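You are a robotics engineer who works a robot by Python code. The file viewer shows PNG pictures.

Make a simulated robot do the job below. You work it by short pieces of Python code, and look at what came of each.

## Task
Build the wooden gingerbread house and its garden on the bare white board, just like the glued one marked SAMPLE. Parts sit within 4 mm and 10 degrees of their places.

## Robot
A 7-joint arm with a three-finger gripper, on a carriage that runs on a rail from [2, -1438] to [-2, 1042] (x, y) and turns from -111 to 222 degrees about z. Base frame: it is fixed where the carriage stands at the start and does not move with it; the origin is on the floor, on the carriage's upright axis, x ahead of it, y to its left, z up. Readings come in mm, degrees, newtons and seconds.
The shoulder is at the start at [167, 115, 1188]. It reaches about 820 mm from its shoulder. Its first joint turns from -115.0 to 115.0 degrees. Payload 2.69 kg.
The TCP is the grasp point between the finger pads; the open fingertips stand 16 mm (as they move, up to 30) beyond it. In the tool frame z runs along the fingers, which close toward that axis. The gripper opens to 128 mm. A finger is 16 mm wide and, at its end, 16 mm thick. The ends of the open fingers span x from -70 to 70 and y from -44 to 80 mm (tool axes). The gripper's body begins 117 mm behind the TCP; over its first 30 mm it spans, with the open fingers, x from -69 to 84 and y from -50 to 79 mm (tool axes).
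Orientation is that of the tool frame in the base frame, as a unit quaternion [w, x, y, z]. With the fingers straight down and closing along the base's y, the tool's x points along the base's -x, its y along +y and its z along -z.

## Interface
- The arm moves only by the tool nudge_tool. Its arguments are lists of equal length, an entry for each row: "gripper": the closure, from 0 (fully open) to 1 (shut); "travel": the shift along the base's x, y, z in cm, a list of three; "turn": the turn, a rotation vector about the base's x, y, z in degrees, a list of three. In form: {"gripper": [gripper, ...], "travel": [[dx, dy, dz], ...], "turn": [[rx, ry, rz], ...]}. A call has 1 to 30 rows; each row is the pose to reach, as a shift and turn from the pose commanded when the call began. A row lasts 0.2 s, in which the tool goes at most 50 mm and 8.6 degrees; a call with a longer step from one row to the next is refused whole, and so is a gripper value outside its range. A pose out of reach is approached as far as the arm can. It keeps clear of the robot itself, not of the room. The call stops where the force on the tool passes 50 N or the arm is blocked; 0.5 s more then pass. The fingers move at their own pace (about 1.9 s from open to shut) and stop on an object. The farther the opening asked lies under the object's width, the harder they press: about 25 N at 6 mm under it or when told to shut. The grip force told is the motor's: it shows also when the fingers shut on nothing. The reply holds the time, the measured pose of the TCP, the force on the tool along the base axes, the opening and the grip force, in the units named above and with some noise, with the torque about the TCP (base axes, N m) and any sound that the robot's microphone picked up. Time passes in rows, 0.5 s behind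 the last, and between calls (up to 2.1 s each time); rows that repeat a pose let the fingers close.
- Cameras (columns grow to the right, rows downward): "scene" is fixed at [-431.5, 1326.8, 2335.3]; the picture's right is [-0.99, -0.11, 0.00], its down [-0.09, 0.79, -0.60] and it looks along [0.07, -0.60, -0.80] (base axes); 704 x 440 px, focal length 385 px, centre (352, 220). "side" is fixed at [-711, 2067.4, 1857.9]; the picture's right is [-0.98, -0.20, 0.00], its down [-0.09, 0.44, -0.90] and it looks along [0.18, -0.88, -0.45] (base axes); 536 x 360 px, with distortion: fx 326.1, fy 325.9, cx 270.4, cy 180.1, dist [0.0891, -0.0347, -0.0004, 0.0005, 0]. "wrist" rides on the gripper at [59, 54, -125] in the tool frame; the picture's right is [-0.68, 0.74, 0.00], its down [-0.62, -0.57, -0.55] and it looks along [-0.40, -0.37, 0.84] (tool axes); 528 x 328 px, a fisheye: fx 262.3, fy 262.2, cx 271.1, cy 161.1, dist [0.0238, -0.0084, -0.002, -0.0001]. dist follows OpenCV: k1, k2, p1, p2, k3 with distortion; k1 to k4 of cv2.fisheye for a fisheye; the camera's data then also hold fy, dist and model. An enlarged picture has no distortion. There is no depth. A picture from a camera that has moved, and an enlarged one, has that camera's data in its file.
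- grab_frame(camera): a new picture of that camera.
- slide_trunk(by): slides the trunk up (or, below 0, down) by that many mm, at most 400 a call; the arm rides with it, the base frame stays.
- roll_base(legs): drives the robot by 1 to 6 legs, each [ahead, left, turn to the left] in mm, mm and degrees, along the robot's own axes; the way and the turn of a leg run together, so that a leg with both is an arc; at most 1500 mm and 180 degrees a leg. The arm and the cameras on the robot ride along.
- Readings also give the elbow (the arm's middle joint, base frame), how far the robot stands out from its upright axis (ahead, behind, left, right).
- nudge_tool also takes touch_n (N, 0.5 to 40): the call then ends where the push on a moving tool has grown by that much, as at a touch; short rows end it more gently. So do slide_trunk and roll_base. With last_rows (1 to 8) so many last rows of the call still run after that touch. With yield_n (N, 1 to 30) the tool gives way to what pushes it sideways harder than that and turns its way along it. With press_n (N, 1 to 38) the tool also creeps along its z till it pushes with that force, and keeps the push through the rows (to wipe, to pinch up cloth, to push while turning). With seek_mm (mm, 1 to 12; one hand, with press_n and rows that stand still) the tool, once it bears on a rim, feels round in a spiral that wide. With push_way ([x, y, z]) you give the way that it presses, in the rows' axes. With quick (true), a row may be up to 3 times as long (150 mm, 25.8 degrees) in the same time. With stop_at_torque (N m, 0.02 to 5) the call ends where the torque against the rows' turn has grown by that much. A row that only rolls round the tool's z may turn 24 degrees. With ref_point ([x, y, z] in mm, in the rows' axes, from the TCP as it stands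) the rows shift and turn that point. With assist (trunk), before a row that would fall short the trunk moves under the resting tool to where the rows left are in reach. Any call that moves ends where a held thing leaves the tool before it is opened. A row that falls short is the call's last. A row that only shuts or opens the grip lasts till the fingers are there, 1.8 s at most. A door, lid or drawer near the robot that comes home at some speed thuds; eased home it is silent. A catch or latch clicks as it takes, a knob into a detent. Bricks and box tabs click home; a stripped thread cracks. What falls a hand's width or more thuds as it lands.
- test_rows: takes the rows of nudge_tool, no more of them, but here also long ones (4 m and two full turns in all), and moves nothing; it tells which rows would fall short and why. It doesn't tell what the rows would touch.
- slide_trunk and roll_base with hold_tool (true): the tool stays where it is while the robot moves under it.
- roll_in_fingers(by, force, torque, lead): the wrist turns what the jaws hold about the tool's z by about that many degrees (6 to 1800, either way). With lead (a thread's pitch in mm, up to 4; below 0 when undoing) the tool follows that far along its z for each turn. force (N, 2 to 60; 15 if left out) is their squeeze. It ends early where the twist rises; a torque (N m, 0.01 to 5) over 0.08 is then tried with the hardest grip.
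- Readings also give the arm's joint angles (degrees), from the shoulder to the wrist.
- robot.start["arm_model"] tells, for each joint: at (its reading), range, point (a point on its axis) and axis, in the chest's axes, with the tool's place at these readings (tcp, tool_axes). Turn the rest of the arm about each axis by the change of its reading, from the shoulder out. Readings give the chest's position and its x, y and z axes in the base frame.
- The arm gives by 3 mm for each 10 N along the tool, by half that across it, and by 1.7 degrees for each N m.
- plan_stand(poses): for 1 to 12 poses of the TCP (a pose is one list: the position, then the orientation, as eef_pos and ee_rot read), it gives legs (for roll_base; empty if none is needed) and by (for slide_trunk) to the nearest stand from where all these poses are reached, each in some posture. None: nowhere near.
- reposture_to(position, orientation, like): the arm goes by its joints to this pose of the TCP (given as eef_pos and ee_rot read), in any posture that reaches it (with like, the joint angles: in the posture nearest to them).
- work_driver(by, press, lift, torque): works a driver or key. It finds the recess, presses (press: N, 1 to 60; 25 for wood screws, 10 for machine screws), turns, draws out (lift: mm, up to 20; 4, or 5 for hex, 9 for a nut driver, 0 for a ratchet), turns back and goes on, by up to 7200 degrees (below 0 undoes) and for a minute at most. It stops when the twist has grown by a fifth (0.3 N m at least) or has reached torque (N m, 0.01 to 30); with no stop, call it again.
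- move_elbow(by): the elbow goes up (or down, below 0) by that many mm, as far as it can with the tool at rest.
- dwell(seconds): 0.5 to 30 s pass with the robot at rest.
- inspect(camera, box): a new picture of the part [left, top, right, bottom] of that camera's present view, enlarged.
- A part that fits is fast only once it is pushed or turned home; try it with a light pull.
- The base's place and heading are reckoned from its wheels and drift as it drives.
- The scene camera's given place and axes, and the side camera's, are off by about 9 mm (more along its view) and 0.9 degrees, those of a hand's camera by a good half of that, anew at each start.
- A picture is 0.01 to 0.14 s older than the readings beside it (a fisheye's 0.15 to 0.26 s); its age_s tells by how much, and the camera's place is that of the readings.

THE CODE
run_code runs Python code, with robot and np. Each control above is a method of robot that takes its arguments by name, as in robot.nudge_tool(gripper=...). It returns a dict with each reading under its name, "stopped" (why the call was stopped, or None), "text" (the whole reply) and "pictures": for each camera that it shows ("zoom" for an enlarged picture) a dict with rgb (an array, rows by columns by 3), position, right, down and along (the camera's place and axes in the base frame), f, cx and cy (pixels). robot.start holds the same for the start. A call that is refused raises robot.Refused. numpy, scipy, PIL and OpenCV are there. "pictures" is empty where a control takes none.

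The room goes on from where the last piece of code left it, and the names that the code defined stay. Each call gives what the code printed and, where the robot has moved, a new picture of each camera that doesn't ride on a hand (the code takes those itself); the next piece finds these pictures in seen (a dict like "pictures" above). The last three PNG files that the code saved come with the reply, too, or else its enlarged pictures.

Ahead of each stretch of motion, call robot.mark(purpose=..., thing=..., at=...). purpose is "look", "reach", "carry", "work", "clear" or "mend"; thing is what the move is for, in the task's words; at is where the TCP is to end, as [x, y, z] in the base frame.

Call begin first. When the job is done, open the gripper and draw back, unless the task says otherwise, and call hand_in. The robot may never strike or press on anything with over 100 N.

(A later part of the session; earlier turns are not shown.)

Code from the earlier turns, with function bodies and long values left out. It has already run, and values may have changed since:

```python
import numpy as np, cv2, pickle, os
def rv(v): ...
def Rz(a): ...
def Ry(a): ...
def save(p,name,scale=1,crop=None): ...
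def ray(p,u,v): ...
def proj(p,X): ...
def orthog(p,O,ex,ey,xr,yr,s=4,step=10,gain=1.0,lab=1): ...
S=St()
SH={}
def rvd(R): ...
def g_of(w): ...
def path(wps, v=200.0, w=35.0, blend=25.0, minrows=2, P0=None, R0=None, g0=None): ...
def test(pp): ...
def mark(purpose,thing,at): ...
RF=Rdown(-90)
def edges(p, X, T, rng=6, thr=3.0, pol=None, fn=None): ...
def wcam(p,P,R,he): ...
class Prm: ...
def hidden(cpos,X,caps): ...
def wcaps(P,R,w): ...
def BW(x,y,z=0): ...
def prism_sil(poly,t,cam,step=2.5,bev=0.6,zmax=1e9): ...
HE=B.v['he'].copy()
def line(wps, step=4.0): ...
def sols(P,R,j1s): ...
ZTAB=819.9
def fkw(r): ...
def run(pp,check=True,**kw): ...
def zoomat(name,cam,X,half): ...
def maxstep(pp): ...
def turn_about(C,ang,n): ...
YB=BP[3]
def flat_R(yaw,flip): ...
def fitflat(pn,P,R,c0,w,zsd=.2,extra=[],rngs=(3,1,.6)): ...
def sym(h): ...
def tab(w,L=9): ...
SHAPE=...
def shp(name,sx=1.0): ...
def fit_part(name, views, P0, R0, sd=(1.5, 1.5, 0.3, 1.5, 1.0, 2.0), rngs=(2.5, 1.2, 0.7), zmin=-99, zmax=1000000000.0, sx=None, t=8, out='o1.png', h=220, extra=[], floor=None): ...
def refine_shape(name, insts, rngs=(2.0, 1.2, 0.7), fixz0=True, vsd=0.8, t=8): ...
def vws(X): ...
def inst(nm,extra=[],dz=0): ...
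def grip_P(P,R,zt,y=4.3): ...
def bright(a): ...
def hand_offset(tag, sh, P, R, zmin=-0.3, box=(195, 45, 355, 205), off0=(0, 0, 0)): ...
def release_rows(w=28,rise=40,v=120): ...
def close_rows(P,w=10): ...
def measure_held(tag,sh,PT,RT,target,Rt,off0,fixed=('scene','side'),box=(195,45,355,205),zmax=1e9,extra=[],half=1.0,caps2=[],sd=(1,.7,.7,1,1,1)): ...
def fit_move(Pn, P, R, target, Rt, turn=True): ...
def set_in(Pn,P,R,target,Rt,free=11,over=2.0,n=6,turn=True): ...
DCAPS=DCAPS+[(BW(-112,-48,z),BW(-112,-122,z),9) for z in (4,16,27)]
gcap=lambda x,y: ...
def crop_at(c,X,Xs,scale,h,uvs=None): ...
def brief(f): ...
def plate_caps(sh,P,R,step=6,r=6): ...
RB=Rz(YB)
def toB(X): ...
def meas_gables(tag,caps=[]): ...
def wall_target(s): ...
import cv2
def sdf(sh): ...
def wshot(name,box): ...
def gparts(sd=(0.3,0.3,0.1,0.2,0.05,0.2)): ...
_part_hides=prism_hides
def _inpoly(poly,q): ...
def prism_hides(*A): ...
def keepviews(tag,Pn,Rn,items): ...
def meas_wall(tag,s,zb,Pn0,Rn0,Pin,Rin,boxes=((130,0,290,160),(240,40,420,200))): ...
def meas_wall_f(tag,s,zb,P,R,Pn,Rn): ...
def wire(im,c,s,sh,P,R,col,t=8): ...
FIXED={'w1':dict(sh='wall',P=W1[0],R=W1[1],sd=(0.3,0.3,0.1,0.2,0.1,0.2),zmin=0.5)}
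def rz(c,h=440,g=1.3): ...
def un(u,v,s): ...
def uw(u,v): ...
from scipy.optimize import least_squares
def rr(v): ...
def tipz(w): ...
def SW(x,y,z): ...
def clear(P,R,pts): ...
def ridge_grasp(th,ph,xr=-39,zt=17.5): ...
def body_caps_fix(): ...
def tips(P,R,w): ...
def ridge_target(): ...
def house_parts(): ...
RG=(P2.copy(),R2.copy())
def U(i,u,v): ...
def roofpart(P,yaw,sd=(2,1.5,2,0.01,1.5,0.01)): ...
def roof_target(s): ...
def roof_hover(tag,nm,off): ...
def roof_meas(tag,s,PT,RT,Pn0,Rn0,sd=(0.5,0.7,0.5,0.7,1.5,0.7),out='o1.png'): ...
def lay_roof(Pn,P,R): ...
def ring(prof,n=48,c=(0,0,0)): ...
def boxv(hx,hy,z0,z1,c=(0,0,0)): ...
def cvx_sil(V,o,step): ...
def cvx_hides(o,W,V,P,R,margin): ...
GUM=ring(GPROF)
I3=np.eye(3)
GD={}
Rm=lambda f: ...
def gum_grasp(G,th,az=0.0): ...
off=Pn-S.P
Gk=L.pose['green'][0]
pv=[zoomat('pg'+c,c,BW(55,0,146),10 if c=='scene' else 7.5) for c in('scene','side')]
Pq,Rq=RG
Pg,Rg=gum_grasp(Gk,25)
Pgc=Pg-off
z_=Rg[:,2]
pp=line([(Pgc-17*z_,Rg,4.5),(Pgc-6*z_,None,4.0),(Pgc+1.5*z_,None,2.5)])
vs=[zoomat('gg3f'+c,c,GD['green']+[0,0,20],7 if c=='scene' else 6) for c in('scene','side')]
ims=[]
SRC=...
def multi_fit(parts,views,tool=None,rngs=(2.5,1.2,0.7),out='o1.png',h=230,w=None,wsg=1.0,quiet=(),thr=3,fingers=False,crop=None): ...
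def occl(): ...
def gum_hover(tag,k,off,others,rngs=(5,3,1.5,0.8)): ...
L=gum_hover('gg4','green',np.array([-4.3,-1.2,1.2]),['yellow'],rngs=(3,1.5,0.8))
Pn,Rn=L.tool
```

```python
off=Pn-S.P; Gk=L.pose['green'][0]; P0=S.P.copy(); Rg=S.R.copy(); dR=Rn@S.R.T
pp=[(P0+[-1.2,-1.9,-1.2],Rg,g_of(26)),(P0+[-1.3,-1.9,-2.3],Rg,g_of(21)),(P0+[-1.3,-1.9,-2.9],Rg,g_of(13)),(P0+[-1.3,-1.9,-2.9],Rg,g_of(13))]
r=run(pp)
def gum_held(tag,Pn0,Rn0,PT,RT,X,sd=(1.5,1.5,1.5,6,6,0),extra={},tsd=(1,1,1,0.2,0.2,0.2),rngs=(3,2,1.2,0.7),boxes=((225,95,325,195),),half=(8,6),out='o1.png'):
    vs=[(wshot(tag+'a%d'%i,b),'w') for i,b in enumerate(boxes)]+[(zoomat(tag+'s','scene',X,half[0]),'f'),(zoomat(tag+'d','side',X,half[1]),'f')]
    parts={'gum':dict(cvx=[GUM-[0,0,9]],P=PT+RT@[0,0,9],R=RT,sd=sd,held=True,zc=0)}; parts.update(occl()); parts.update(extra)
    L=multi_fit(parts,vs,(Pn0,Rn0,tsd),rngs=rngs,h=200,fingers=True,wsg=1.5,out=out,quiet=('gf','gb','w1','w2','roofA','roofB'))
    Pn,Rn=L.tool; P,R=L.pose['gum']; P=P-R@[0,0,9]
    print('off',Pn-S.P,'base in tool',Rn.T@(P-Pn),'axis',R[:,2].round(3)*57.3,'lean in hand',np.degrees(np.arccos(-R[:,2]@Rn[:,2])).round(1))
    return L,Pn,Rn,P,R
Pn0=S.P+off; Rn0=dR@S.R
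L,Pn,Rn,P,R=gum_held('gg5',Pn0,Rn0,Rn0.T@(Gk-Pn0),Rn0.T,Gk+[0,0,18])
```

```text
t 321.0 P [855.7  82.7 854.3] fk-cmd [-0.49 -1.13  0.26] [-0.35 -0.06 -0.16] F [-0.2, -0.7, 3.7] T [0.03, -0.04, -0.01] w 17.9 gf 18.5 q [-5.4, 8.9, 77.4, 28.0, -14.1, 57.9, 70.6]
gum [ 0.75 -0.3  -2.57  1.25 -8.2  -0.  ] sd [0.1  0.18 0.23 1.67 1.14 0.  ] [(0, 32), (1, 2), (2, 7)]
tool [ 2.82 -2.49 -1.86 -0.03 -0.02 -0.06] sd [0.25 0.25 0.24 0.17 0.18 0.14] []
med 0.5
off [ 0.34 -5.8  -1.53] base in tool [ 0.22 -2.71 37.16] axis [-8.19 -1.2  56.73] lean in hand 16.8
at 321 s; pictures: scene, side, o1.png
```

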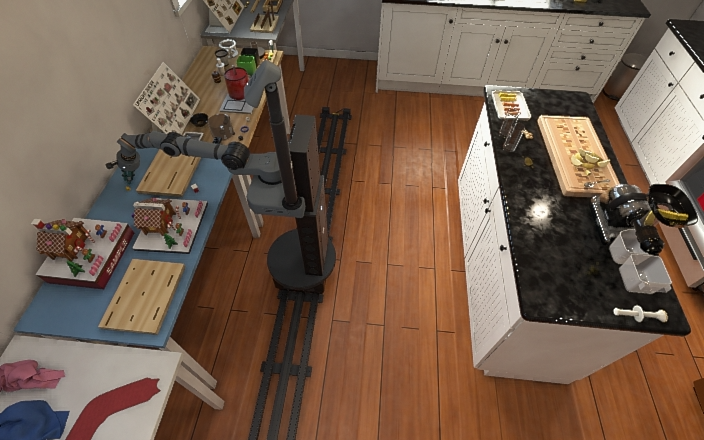

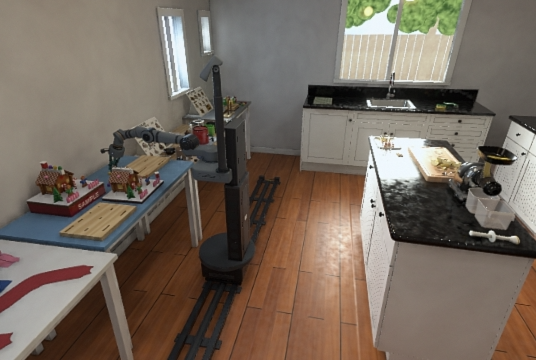

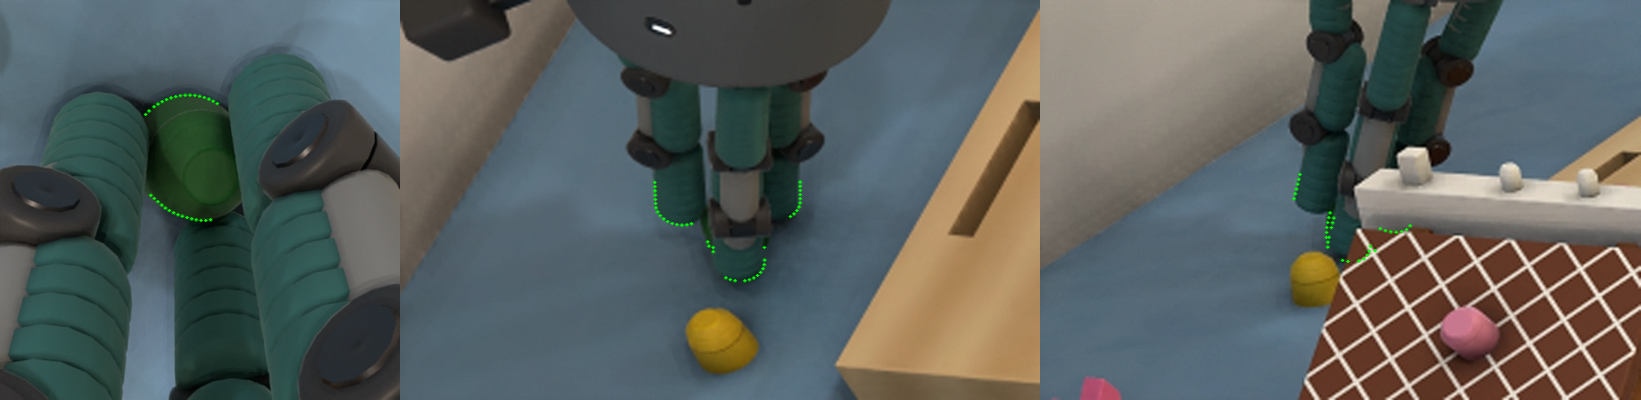

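```python
PEG={'green':-52,'yellow':-22,'purple':8,'chim':45}
def peg(k): return RG[0]+RG[1]@[PEG[k],0,30]
PEGV=[ring([(3.5,0),(3.5,6.8),(2.2,9.0)],24,(PEG[k],0,30)) for k in('green','yellow','purple')]+[boxv(4,4,0,11.3,(PEG['chim'],0,30))]
lean=15.0
Rh=Rz(YB+0.4)@Ry(-lean)@RF
PT=np.array([0.0,-2.6,36.3]); RT=(Ry(-lean)@RF).T
off2=np.array([-2.7,-2.5,1.0])
Ph=peg('green')+[0,0,16]-Rh@PT-off2
P0=S.P.copy(); R0=S.R.copy()
Rm=lambda f: rv(rvd(Rh@R0.T)*f)@R0
wps=[(P0+[-5,0,20],None,None,60),(P0+[-70,25,95],None,None,200),(np.array([560,255,Ph[2]+22]),Rm(0.9),None,230),(Ph+[2,-10,14],Rh,None,160),(Ph,Rh,None,70)]
pp=path(wps,blend=22,w=35)
print(len(pp),maxstep(pp),test(pp))
print([q.round(0) for q in sols(Ph,Rh,[-60,-40,-20])][::2])
mark('carry','green gumdrop',Ph-[0,0,16])
r=run(pp)
X=peg('green')+[0,0,18]
v3=[wshot('gg6a',(225,95,325,195)),zoomat('gg6s','scene',X,6),zoomat('gg6d','side',X,5)]
save(np.hstack([rz(c,440,1.5) for c in v3]),'o2.png')
```

```text
16 (np.float64(46.3), np.float64(1.5)) every row is in reach
[array([-60.,  43.,  15., 101., -20.,  58.,  92.]), array([-40.,  15.,  10., 108., -23.,  56., 103.]), array([-20., -16.,  10., 108., -26.,  58., 114.])]
t 324.6 P [ 530.5  334.9 1032.4] fk-cmd [ 1.01 -0.22 -0.55] [-0.19 -0.04 -0.42] F [-0.3, -0.6, 0.0] T [-0.02, 0.01, 0.01] w 17.9 gf 14.7 q [-55.4, 36.7, 13.9, 103.0, -21.2, 57.1, 95.0]
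at 325 s; pictures: scene, side, o2.png
```

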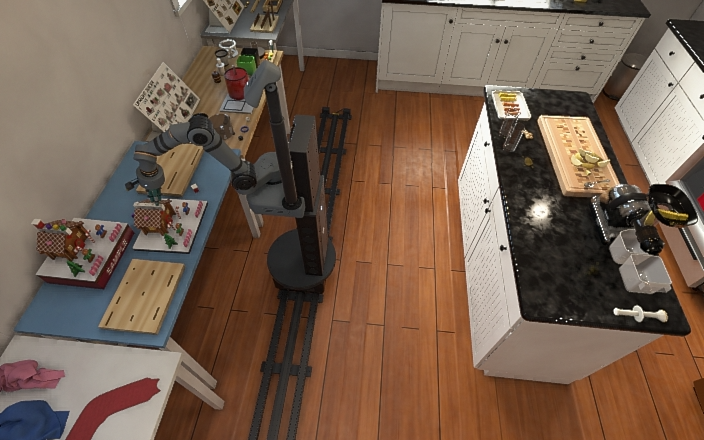

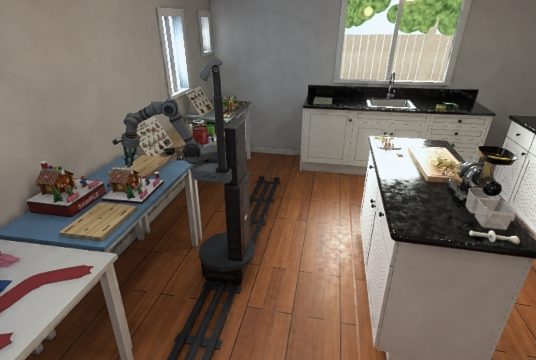

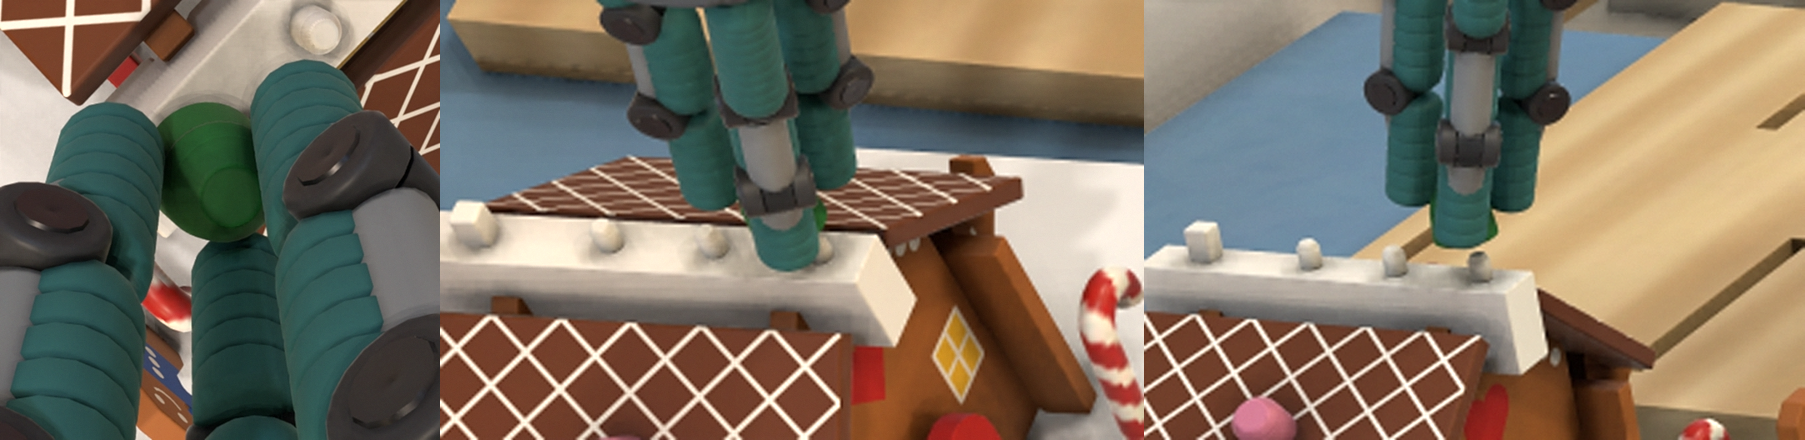

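```python
def enh(c,box=None,n=600):
    a=np.ascontiguousarray(c['rgb']).astype(np.float32)
    if box: a=a[box[1]:box[3],box[0]:box[2]]
    g=a[...,1]; g=cv2.GaussianBlur(g,(0,0),0.8); g=g-cv2.GaussianBlur(g,(0,0),6)
    return cv2.resize(np.clip(128+g*18,0,255).astype(np.uint8),(n,n),interpolation=cv2.INTER_CUBIC)[...,None].repeat(3,2)
print(SH['gg4a']['rgb'].shape,SH['gg6a']['rgb'].shape)
pz=wshot('gg7',(250,108,305,163))
save(np.hstack([enh(SH['gg4a'],(160,190,340,370)),enh(pz),rz(pz,600,2.5)]),'o1.png')
brief(edges)
```

```text
(528, 528, 3) (528, 528, 3)
edges : projg + NULL p X call2 =>uv; projg + NULL p X 0.05 T * + call2 uv - =>t; t np .linalg .norm + NULL|self t 1 ('axis',) call2 None None b_slice2 None b_tuple2 [] 1e-12 + /= =>t; np .stack + NULL|self t None None b_slice2 1 b_tuple2 [] unary_negative t None None b_slice2 0 b_tuple2 [] b_list2 1 call2 =>n; np .arange + NULL|self rng unary_negative 1 - rng 1.01 + 0.25 call3 =>s; p 'rgb' [] .shape None 2 binary_slice unpack_sequence =>H, W; sum + NULL n p s t uv b_tuple5 <code> make_function set_function_attribute (-1.5, 0, 1.5) get_iter call0 call1 3 / =>prof; prof None None b_slice2 8 None b_slice2 b_tuple2 [] prof None None b_slice2 None -8 b_slice2 b_tuple2 [] - 2 / =>d; s 4 -4 binary_slice =>sc; pol jif_not_none np .linalg .norm + NULL|self d 2 ('axis',) call2 jump_forward np .abs + NULL|self d np .array + NULL|self pol float call2 @ call1 =>g; np .argmax + NULL|self g 1 0.35 sc, rng / 2 ** * - * 1 call2 =>i, i; 1 compare_op:> i len + NULL sc call1 2 - compare_op:< & =>ok; np .zeros + NULL|self len + NULL X call1 call1 =>off; range + NULL len + NULL X call1 call1 get_iter for_iter =>k; max + NULL i k [] 5 - 0 call2 min + NULL i k [] 6 + len + NULL sc call1 call2 =>hi; =>lo; np .clip + NULL|self g k lo hi b_slice2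 b_tuple2 [] 0.6 g k i k [] b_tuple2 [] * - 0 None call3 1e-09 + =>w; w sc lo hi binary_slice * .sum + NULL|self call0 w .sum + NULL|self call0 / off k =>; jump_backward end_for pop_top uv off None None b_slice2 None b_tuple2 [] n * + =>m; ok, g np .arange + NULL|self len + NULL X call1 call1 i b_tuple2 [] thr compare_op:> m None None b_slice2 0 b_tuple2 [] 3 compare_op:> & m None None b_slice2 0 b_tuple2 [] W 3 - compare_op:< & m None None b_slice2 1 b_tuple2 [] 3 compare_op:> & m None None b_slice2 1 b_tuple2 [] H 3 - compare_op:< & X p 'position' [] - camR + NULL p call1 @ None None b_slice2 2 b_tuple2 [] 1 compare_op:> & &= =>ok; ok m n b_tuple3 return_value
at 325 s; pictures: o1.png
```

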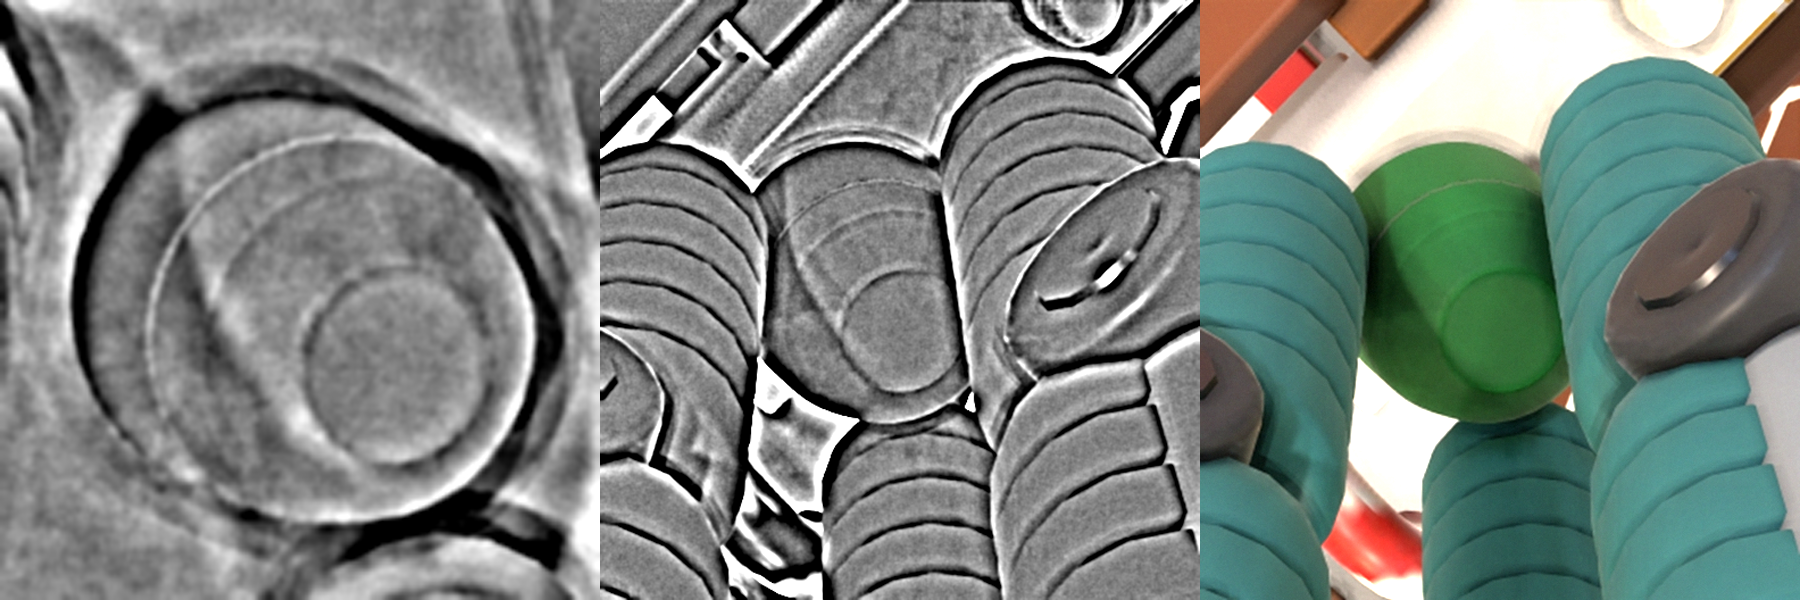

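```python
def ringres(c,P,R,pts,rz_):
    o=[]
    for name,uvs in pts.items():
        r_,z_=rz_[name]
        for uv in uvs:
            a,d=ray(c,*uv); a=R.T@(a-P); d=R.T@d; q=a+d*(z_-a[2])/d[2]; o.append(np.hypot(q[0],q[1])-r_)
    return np.array(o)
f1=lambda L_:[((u+.5)/3.3333-.5+160,(v+.5)/3.3333-.5+190) for u,v in L_]
ref={'base':f1([(82,300),(100,213),(150,137),(215,102),(285,96),(95,372),(135,432)]),'seam':f1([(148,325),(160,262),(190,203),(240,160),(300,139),(360,137),(420,153),(158,395),(185,450)]),'top':f1([(306,368),(330,304),(392,273),(455,295),(487,365),(460,440),(395,467),(330,435)])}
p=SH['gg4a']; cref=wcam(p,p['Pc']+[-2.48,-3.31,0.33],rv([-0.43,0.1,-0.12])@p['Rc'],HE)
def rr(v): return np.r_[ringres(cref,np.array([v[0],v[1],ZTAB]),I3,ref,{'base':(v[2],0),'seam':(v[3],v[4]),'top':(v[5],v[6])}),0.1*(v[4]-10.5),0.1*(v[6]-19)]
o=least_squares(rr,[863,80,10,9,10,4.3,19]); print(o.x,np.abs(rr(o.x)).max())
RZ={'base':(o.x[2],0),'seam':tuple(o.x[3:5]),'top':tuple(o.x[5:7])}
def gum_tilt(pz,pts,PT,RT):
    c=wcam(pz,np.zeros(3),I3,HE)
    def rr(v): return np.r_[ringres(c,v[:3],RT@rv([v[3],v[4],0]),pts,RZ),0.03*(v[:3]-PT)]
    o=least_squares(rr,[*PT,0,0]); R=RT@rv([o.x[3],o.x[4],0])
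    print('base in tool',o.x[:3],'tilt change',o.x[3:],'rms',np.sqrt((rr(o.x)**2).mean()).round(2),'lean',np.degrees(np.arccos(-R[2,2])).round(1))
    return o.x[:3],R
f2=lambda L_:[((u-600+.5)*528/600-.5,(v+.5)*528/600-.5) for u,v in L_]
pts={'base':f2([(755,190),(785,160),(820,147),(860,142),(900,148),(930,160)]),'seam':f2([(777,237),(800,208),(840,188),(880,181),(920,184),(938,190)]),'top':f2([(843,330),(858,290),(905,271),(945,280),(965,330),(945,375),(900,391),(860,372)])}
PT1,RT1=gum_tilt(pz,pts,PT,RT)
HX=house_parts(); HX.pop('roofA'); HX['pegs']=dict(cvx=PEGV,P=RG[0],R=RG[1],sd=(0.2,0.2,0.1,0.1,0.1,0.1),zmin=31,zc=35)
L,Pn,Rn,P,R=gum_held('gg8',S.P+off2,S.R,PT1,RT1,peg('green')+[0,0,12],sd=(1,1,1,0.7,0.7,0),extra=HX,tsd=(1.5,1.5,1.5,0.3,0.3,0.3),boxes=((225,95,325,195),(190,0,370,130)),half=(10,7))
Pq,Rq=L.pose['pegs']; tg=Pq+Rq@[PEG['green'],0,30]; print('to go',RB.T@(tg-P))
```

```text
[864.17  79.95   9.42   8.93   9.93   4.31  19.41] 0.44492111103096343
base in tool [ 1.37 -0.88 34.07] tilt change [-0.82 -0.15] rms 0.18 lean 14.9
gum [-0.8  -1.15 -3.13  1.1  -0.49 -0.  ] sd [0.05 0.09 0.12 0.56 0.46 0.  ] [(0, 32), (1, 25), (2, 6), (3, 16)]
ridge [-0.04  0.23 -0.12  0.56  0.14 -0.12] sd [0.06 0.06 0.05 0.1  0.05 0.04] [(0, 17), (1, 119), (2, 74), (3, 62)]
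pegs [-0.02 -0.16 -0.17  0.04  0.08 -0.25] sd [0.06 0.08 0.06 0.1  0.06 0.06] [(0, 15), (1, 38), (2, 39), (3, 51)]
tool [ 2.14  1.79  0.29 -0.5   0.49 -0.16] sd [0.06 0.09 0.07 0.06 0.04 0.04] []
med 0.48
off [-0.56 -0.71  1.29] base in tool [ 0.34 -2.38 36.9 ] axis [-0.11  0.17 57.3 ] lean in hand 14.4
to go [ -2.22  -1.7  -15.8 ]
at 325 s; pictures: o1.png
```

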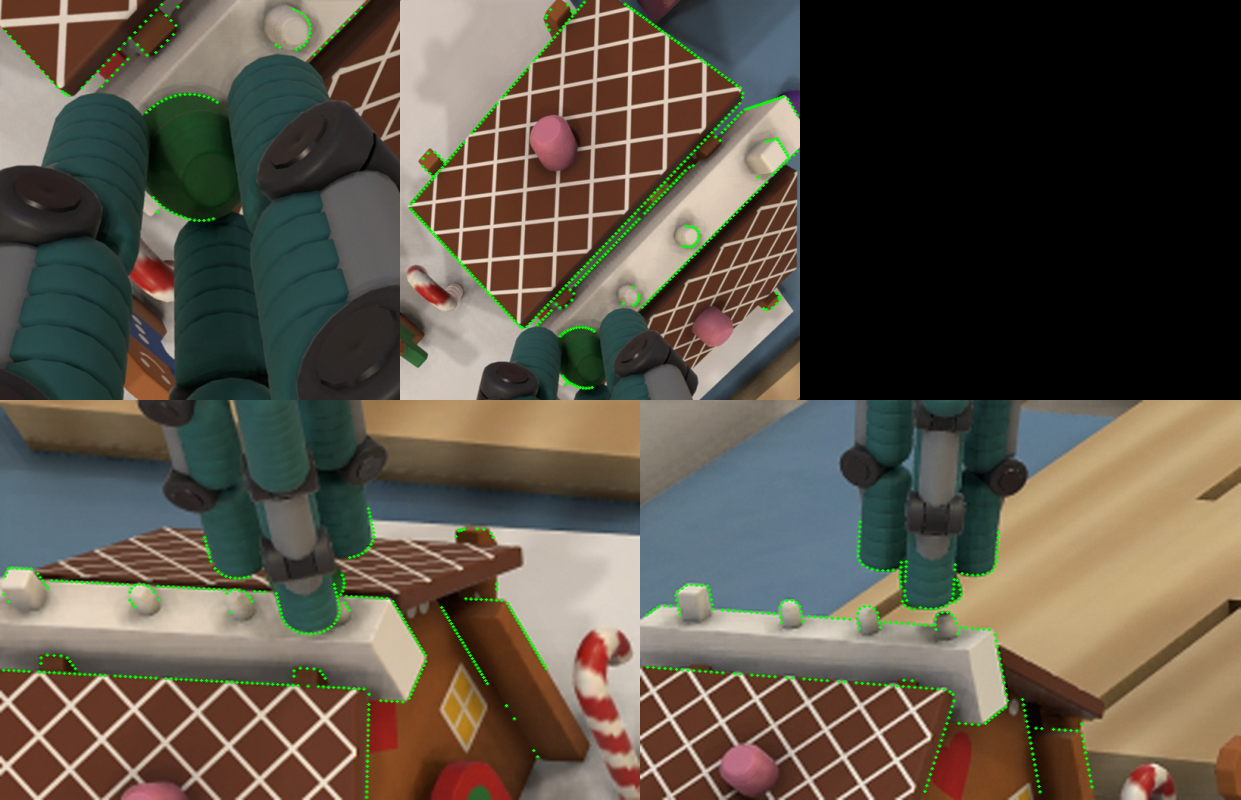

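```python
def put_on(d,n=3.5,free=10.5):
    Pe=S.P+d; h=-d[2]
    pp=line([(Pe+[0,0,min(h-1,free+2.5)],None,2.0),(Pe+[0,0,-1.8],None,2.2)])
    P0=S.P.copy(); r=run(pp,touch_n=n); print('above aim by',(S.P-Pe)[2].round(2)); return S.P-P0
d=put_on(tg-P+[0,0.2,0])
PT1,RT1=Rn.T@(P-Pn),Rn.T@R
L,Pn,Rn,P,R=gum_held('gg9',Pn+d,Rn,PT1,RT1,peg('green')+[0,0,8],sd=(0.5,0.5,0.5,1,1,0),extra=HX,tsd=(1,1,1,0.2,0.2,0.2),boxes=((225,95,325,195),(190,0,370,130)),half=(10,7))
print('to go',RB.T@(tg-P))
```

```text
cmd now [ 526.69  334.31 1015.94] short of the end by [ 0.    0.   -1.74]
t 327.3 P [ 526.3  333.4 1016.9] fk-cmd [ 0.26 -0.42  0.  ] [-0.18 -0.09 -0.42] F [-0.3, 0.9, 0.1] T [0.03, -0.02, 0.02] w 17.9 gf 14.7 q [-56.1, 37.8, 14.5, 106.1, -20.1, 52.6, 96.4]
   >> stopped in row 9: the force on the tool changed by as much as was asked; the commanded pose now lies on the row's line, as far along as the tool got
above aim by -0.06
gum [ 0.06 -0.12  0.04  1.32 -1.33 -0.  ] sd [0.05 0.09 0.11 0.7  0.52 0.  ] [(0, 33), (1, 25), (2, 5), (3, 15)]
ridge [-0.55 -0.13 -0.19  0.35  0.21  0.12] sd [0.06 0.06 0.05 0.1  0.05 0.05] [(0, 22), (1, 119), (2, 65), (3, 56)]
pegs [-0.37 -0.3  -0.1   0.03  0.1   0.1 ] sd [0.07 0.08 0.07 0.1  0.08 0.07] [(0, 16), (1, 30), (2, 29), (3, 41)]
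tool [-1.08 -0.62  0.16 -0.05  0.18 -0.13] sd [0.06 0.08 0.07 0.06 0.05 0.04] []
med 0.43
off [-1.63 -1.33  1.45] base in tool [ 0.44 -2.11 36.92] axis [-1.26 -1.15 57.3 ] lean in hand 13.1
to go [ 0.94  0.33 -0.12]
at 327 s; pictures: scene, side, o1.png
```

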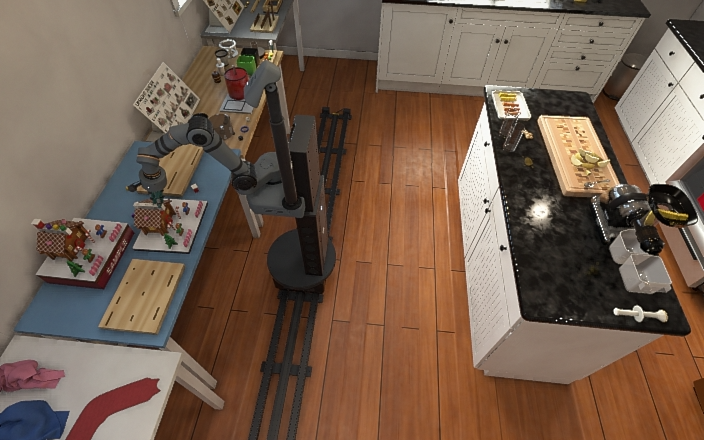

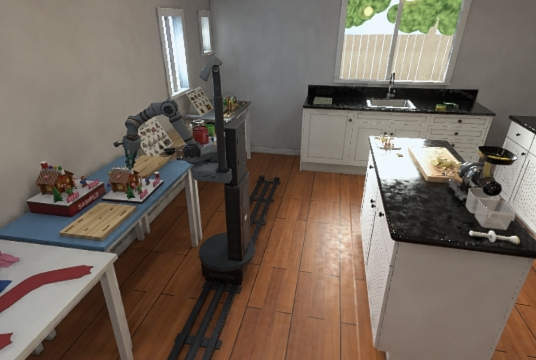

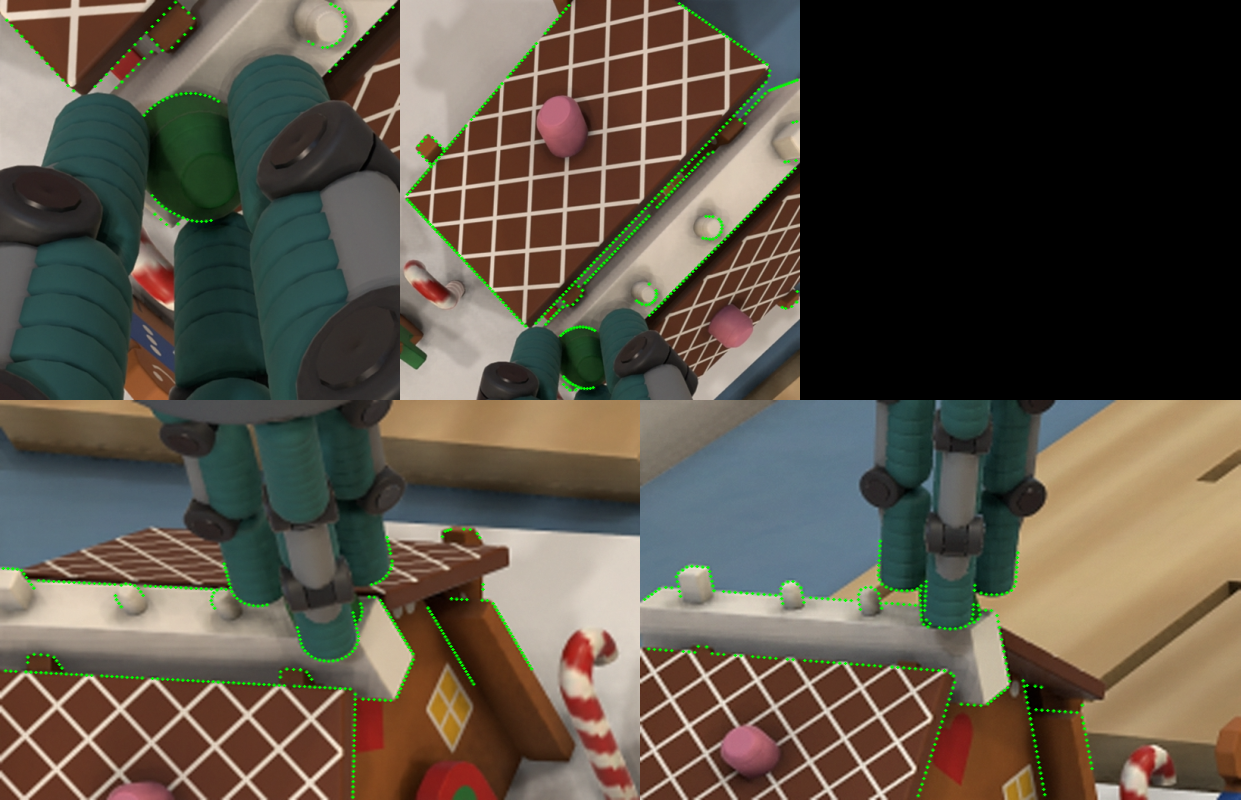

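```python
FIXED['green']=dict(cvx=[GUM],P=peg('green'),R=I3,sd=(0.5,0.5,0.3,0,0,0))
def to_gum(k,prev,th,az,off,mid):
    Pg,Rg=gum_grasp(GD[k],th,az); print(Pg,Pg-280*Rg[:,2]-off)
    Ph=Pg-24*Rg[:,2]-off
    P0=S.P.copy(); R0=S.R.copy(); Rm=lambda f: rv(rvd(Rg@R0.T)*f)@R0
    wps=[(P0-36*R0[:,2],None,g_of(27),100)]+[(np.array(m,float),Rm(f),g_of(30),230) for m,f in mid]+[(Ph-35*Rg[:,2],Rg,None,200),(Ph,Rg,None,90)]
    pp=[(P0,R0,g_of(27))]+path(wps,g0=g_of(27),blend=20,w=38)
    print(len(pp),maxstep(pp),test(pp+[(Pg-off-[0,0,2],Rg,S.g)]))
    mark('clear',prev+' gumdrop',P0-36*R0[:,2]); run(pp[:3])
    mark('reach',k+' gumdrop',Pg-off); return run(pp[3:])
off=np.array([-2.6,-3.5,-0.3])
r=to_gum('yellow','green',22,0,off,[((600,265,1040),0.4),((730,180,980),0.9)])
L=gum_hover('gy1','yellow',off,[])
Pn,Rn=L.tool; print('to grip pose',gum_grasp(L.pose['yellow'][0],22)[0]-Pn)
save(rz(zoomat('gy1h','side',BW(55,0,140),10),400),'o2.png')
```

```text
[836.6  131.52 852.89] [ 734.31  135.02 1112.8 ]
15 (np.float64(46.3), np.float64(1.3)) every row is in reach
t 328.6 P [ 519.3  332.1 1043.8] fk-cmd [-0.85 -0.23  0.44] [-0.19 -0.13 -0.37] F [0.3, 0.6, 0.8] T [-0.04, 0.0, 0.03] w 27.3 gf 0.0 q [-55.6, 36.8, 11.2, 104.0, -21.7, 59.0, 94.3]
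t 331.4 P [830.8 134.3 876.2] fk-cmd [ 0.33 -1.36  0.18] [-0.37  0.01 -0.3 ] F [0.1, 0.7, -1.6] T [-0.01, 0.03, -0.02] w 30.0 gf 0.0 q [-13.6, 13.8, 69.6, 38.1, -16.3, 58.8, 74.7]
yellow [ 0.58  0.08 -0.52  0.    0.    0.  ] sd [0.12 0.12 0.13 0.   0.   0.  ] [(0, 80), (1, 24), (2, 21)]
tool [ 0.13  1.22  2.07 -1.47  1.4  -1.07] sd [0.15 0.15 0.14 0.12 0.14 0.09] []
med 0.68
off [-2.47 -2.28  1.77] gum in tool [ 0.72 -2.66 61.01]
to grip pose [  9.44  -1.13 -24.32]
at 331 s; pictures: scene, side, o1.png, o2.png
```

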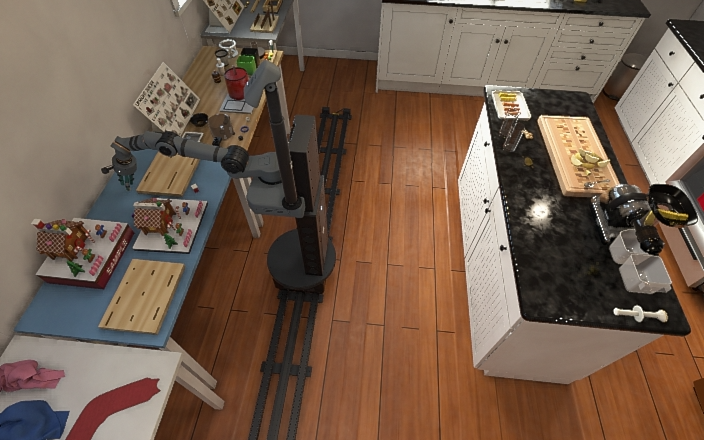

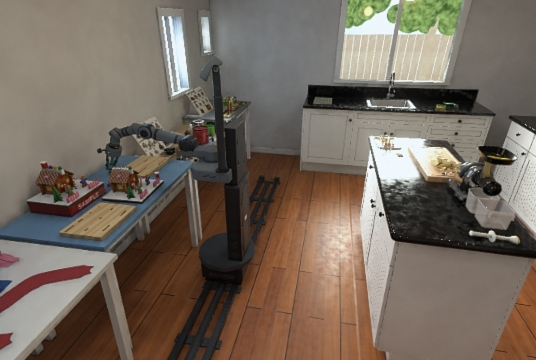

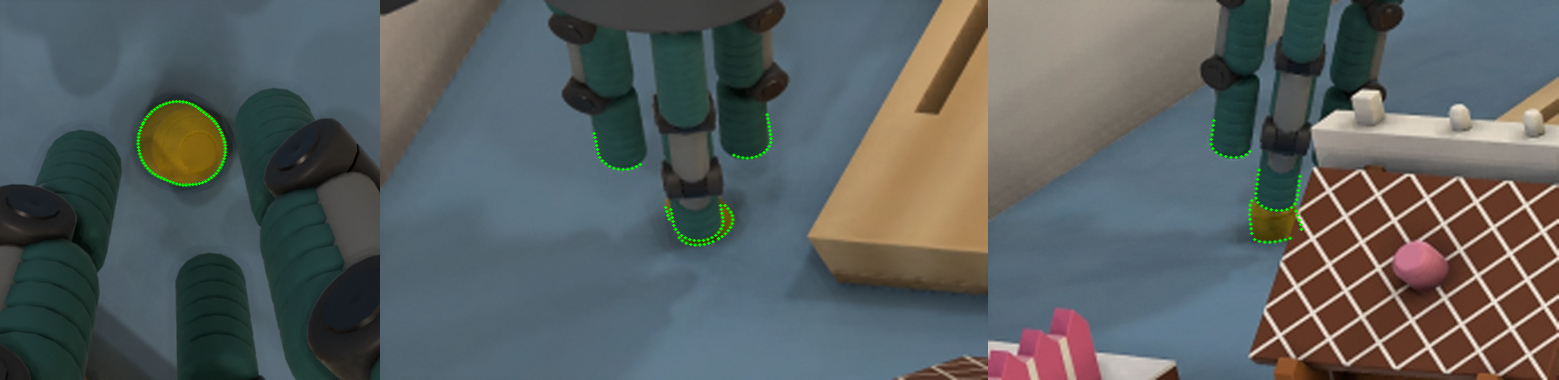

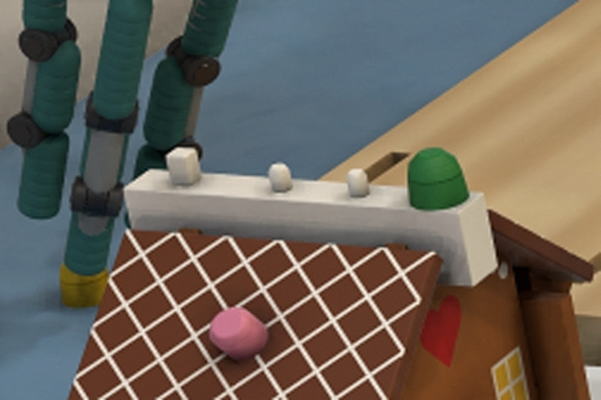

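```python
def gum_hover(tag,k,off,rngs=(3,1.5,0.8)):
    vs=[(wshot(tag+'a',(215,75,335,195)),'w'),(zoomat(tag+'s','scene',GD[k]+[0,0,22],10),'f'),(zoomat(tag+'d','side',GD[k]+[0,0,22],7),'f')]
    parts={k:dict(cvx=[GUM],P=np.array([*GD[k][:2],ZTAB-0.2]),R=I3,sd=(0.7,0.7,0.2,0,0,0))}; parts.update(occl())
    L=multi_fit(parts,vs,(S.P+off,fkw(S.last)[1],(2,2,1.5,0.04,0.04,0.04)),rngs=rngs,h=190,fingers=True,wsg=5.0)
    Pn,Rn=L.tool; print('off',Pn-S.P,'gum in tool',Rn.T@(L.pose[k][0]-Pn))
    return L
L=gum_hover('gy2','yellow',np.array([-2.8,-3,1.5]))
Pn,Rn=L.tool; Gk=L.pose['yellow'][0]; d=gum_grasp(Gk,22)[0]-Pn; print('to grip pose',d)
```

```text
yellow [ 0.28 -0.04 -0.45 -0.   -0.   -0.  ] sd [0.12 0.12 0.13 0.   0.   0.  ] [(0, 52), (1, 23), (2, 21)]
tool [ 0.34 -0.03 -0.44 -0.    0.03 -0.02] sd [0.13 0.13 0.14 0.04 0.04 0.04] []
med 0.57
off [-2.46 -3.03  1.06] gum in tool [-0.03 -4.11 60.09]
to grip pose [  9.13  -0.51 -23.61]
at 331 s; pictures: o1.png
```

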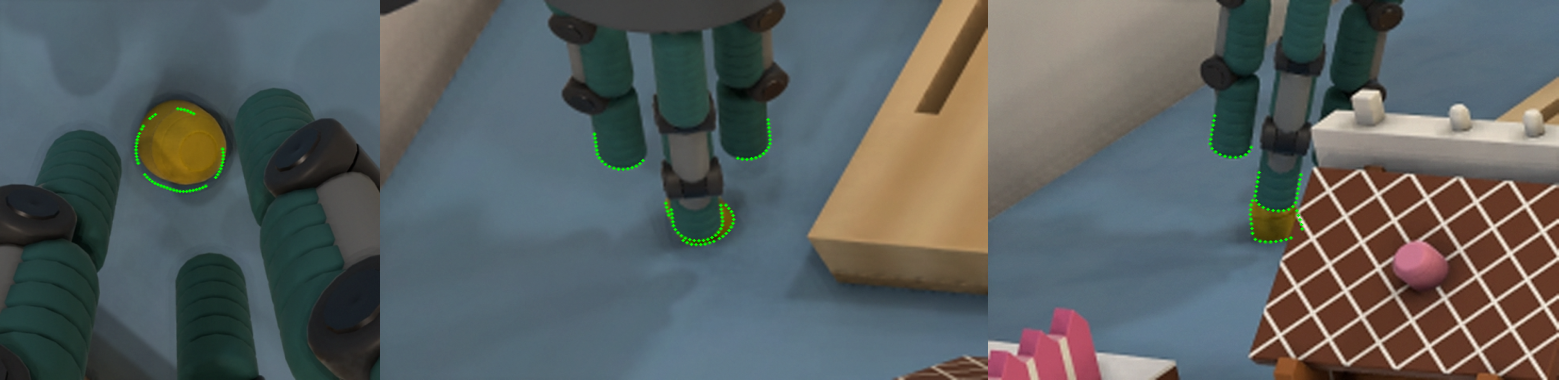

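```python
def take_gum(d,k):
    Pgc=S.P+d; Rg=S.R.copy(); z_=Rg[:,2]
    pp=path([(Pgc+[0,0,2.2]-0.5*z_,None,None,50)],blend=15)+[(Pgc+[0,0,1.5],Rg,g_of(26)),(Pgc+[0,0,0.6],Rg,g_of(21)),(Pgc,Rg,g_of(12.5)),(Pgc,Rg,g_of(12.5))]
    mark('reach',k+' gumdrop',Pgc)
    return run(pp)
r=take_gum(np.array([9.7,-0.5,-24.6]),'yellow')
pz=wshot('gy3',(250,108,305,163))
save(np.hstack([enh(pz),rz(pz,600,1.8)]),'o1.png')
```

```text
t 333.9 P [840.3 134.9 853.3] fk-cmd [ 0.16 -0.52  1.48] [-0.23 -0.06 -0.36] F [0.5, 1.4, 3.6] T [0.03, -0.02, 0.0] w 17.5 gf 24.1 q [-9.8, 8.9, 76.2, 29.2, -17.5, 61.5, 75.2]
at 334 s; pictures: scene, side, o1.png
```

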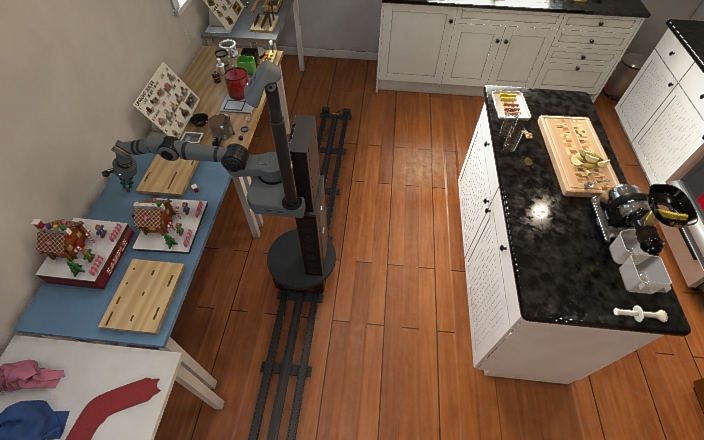

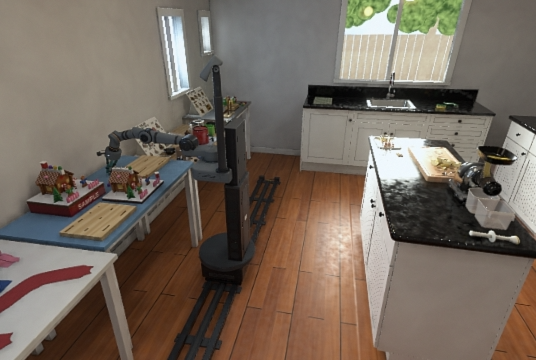

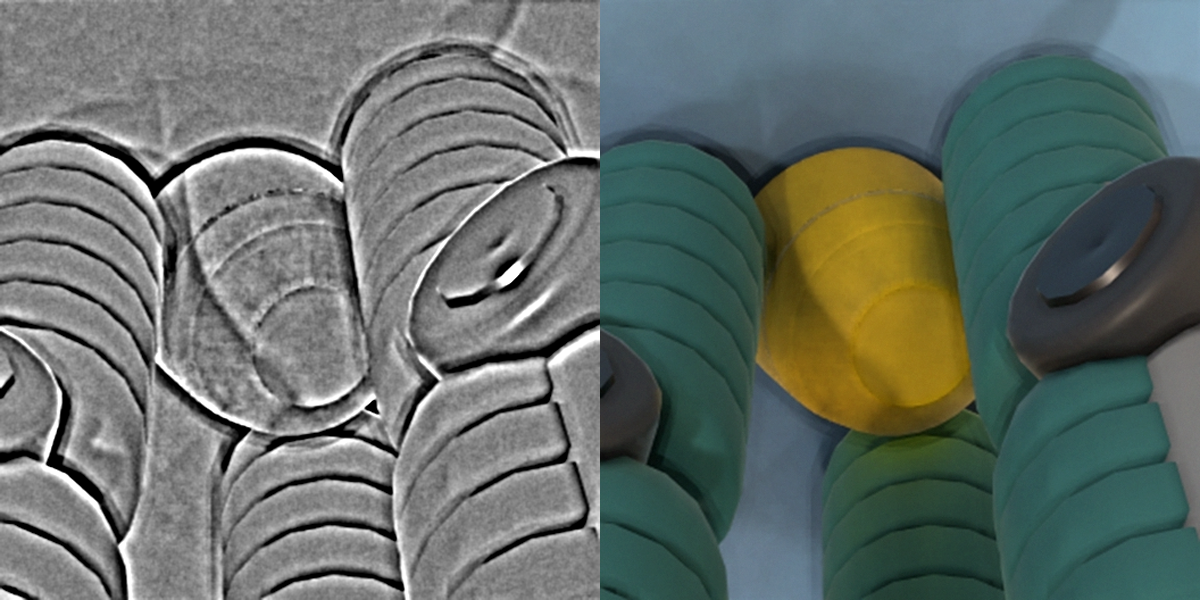

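```python
f3=lambda L_:[((u+.5)*528/600-.5,(v+.5)*528/600-.5) for u,v in L_]
pts={'base':f3([(158,197),(185,170),(220,152),(260,146),(300,152),(335,170)]),'seam':f3([(178,252),(205,222),(240,201),(280,191),(320,193),(340,199)]),'top':f3([(253,345),(270,306),(315,286),(350,292),(365,370),(340,398),(310,406),(270,386)])}
PT1,RT1=gum_tilt(pz,pts,np.array([0,-2.4,36.]),(Ry(-14)@RF).T)
CORR=np.array([0.34,-2.38,36.9])-np.array([1.37,-0.88,34.07])
def carry_gum(k,PT1,RT1,mid,off2,yaw=0.0):
    ax=RT1[:,2]; R0_=Rz(YB+0.4+yaw)@RF
    a=R0_@ax; c=np.cross(a,[0,0,1.]); Rh=rv(c/np.linalg.norm(c)*np.degrees(np.arccos(a[2])))@R0_
    Ph=peg(k)+[0,0,15.5]-Rh@PT1-off2
    P0=S.P.copy(); R0=S.R.copy(); Rm=lambda f: rv(rvd(Rh@R0.T)*f)@R0
    wps=[(P0+[-4,0,20],None,None,60)]+[(np.array(m,float),Rm(f),None,220) for m,f in mid]+[(Ph+[5,-10,16],Rh,None,170),(Ph,Rh,None,70)]
    pp=path(wps,blend=22,w=35); print(len(pp),maxstep(pp),test(pp),rvd(Rh@RF.T))
    mark('carry',k+' gumdrop',Ph-[0,0,15.5]); return run(pp)
off2=np.array([-1.2,-1.2,1.2]); PT1=PT1+CORR
r=carry_gum('yellow',PT1,RT1,[((770,155,950),0.1),((605,265,1052),0.9)],off2)
pz2=wshot('gy4',(250,108,305,163)); save(np.hstack([enh(pz2),rz(pz2,600,1.2)]),'o2.png')
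HX['green']=FIXED['green']
L,Pn,Rn,P,R=gum_held('gy5',S.P+off2,S.R,PT1,RT1,peg('yellow')+[0,0,12],sd=(0.7,0.7,0.7,0.7,0.7,0),extra=HX,tsd=(1.5,1.5,1.5,0.3,0.3,0.3),boxes=((225,95,325,195),(190,0,370,130)),half=(10,7))
Pq,Rq=L.pose['pegs']; tg=Pq+Rq@[PEG['yellow'],0,30]; print('to go',RB.T@(tg-P))
```

```text
base in tool [ 1.12 -1.   33.82] tilt change [1.92 0.55] rms 0.15 lean 14.7
14 (np.float64(44.5), np.float64(1.3)) every row is in reach [ -1.64 -14.58   2.37]
t 337.0 P [ 556.6  337.7 1032.6] fk-cmd [-2.1  -0.05 -1.16] [-0.59  0.1  -0.37] F [0.5, -0.2, -0.6] T [0.0, 0.02, -0.03] w 17.5 gf 25.4 q [-51.5, 30.9, 18.6, 96.0, -25.4, 61.8, 96.5]
gum [-0.19  0.21  0.66  0.76 -1.19 -0.  ] sd [0.05 0.09 0.14 0.58 0.49 0.  ] [(0, 32), (1, 25), (2, 4), (3, 11)]
ridge [-0.14 -0.17 -0.18  0.35  0.26  0.12] sd [0.05 0.06 0.06 0.13 0.04 0.04] [(0, 4), (1, 71), (2, 88), (3, 64)]
pegs [-0.23 -0.2  -0.08  0.04  0.01 -0.07] sd [0.07 0.09 0.07 0.1  0.08 0.07] [(0, 9), (1, 22), (2, 26), (3, 38)]
green [-0.45 -0.63 -0.09  0.    0.    0.  ] sd [0.09 0.1  0.11 0.   0.   0.  ] [(2, 51), (3, 40)]
tool [-2.89  1.09 -0.2  -0.15 -0.49  0.04] sd [0.09 0.1  0.09 0.07 0.06 0.04] []
med 0.49
off [-4.09 -0.11  1.  ] base in tool [ 0.39 -2.33 35.99] axis [-1.66 -0.63 57.3 ] lean in hand 13.6
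to go [  2.33  -1.61 -16.11]
at 337 s; pictures: scene, side, o2.png, o1.png
```

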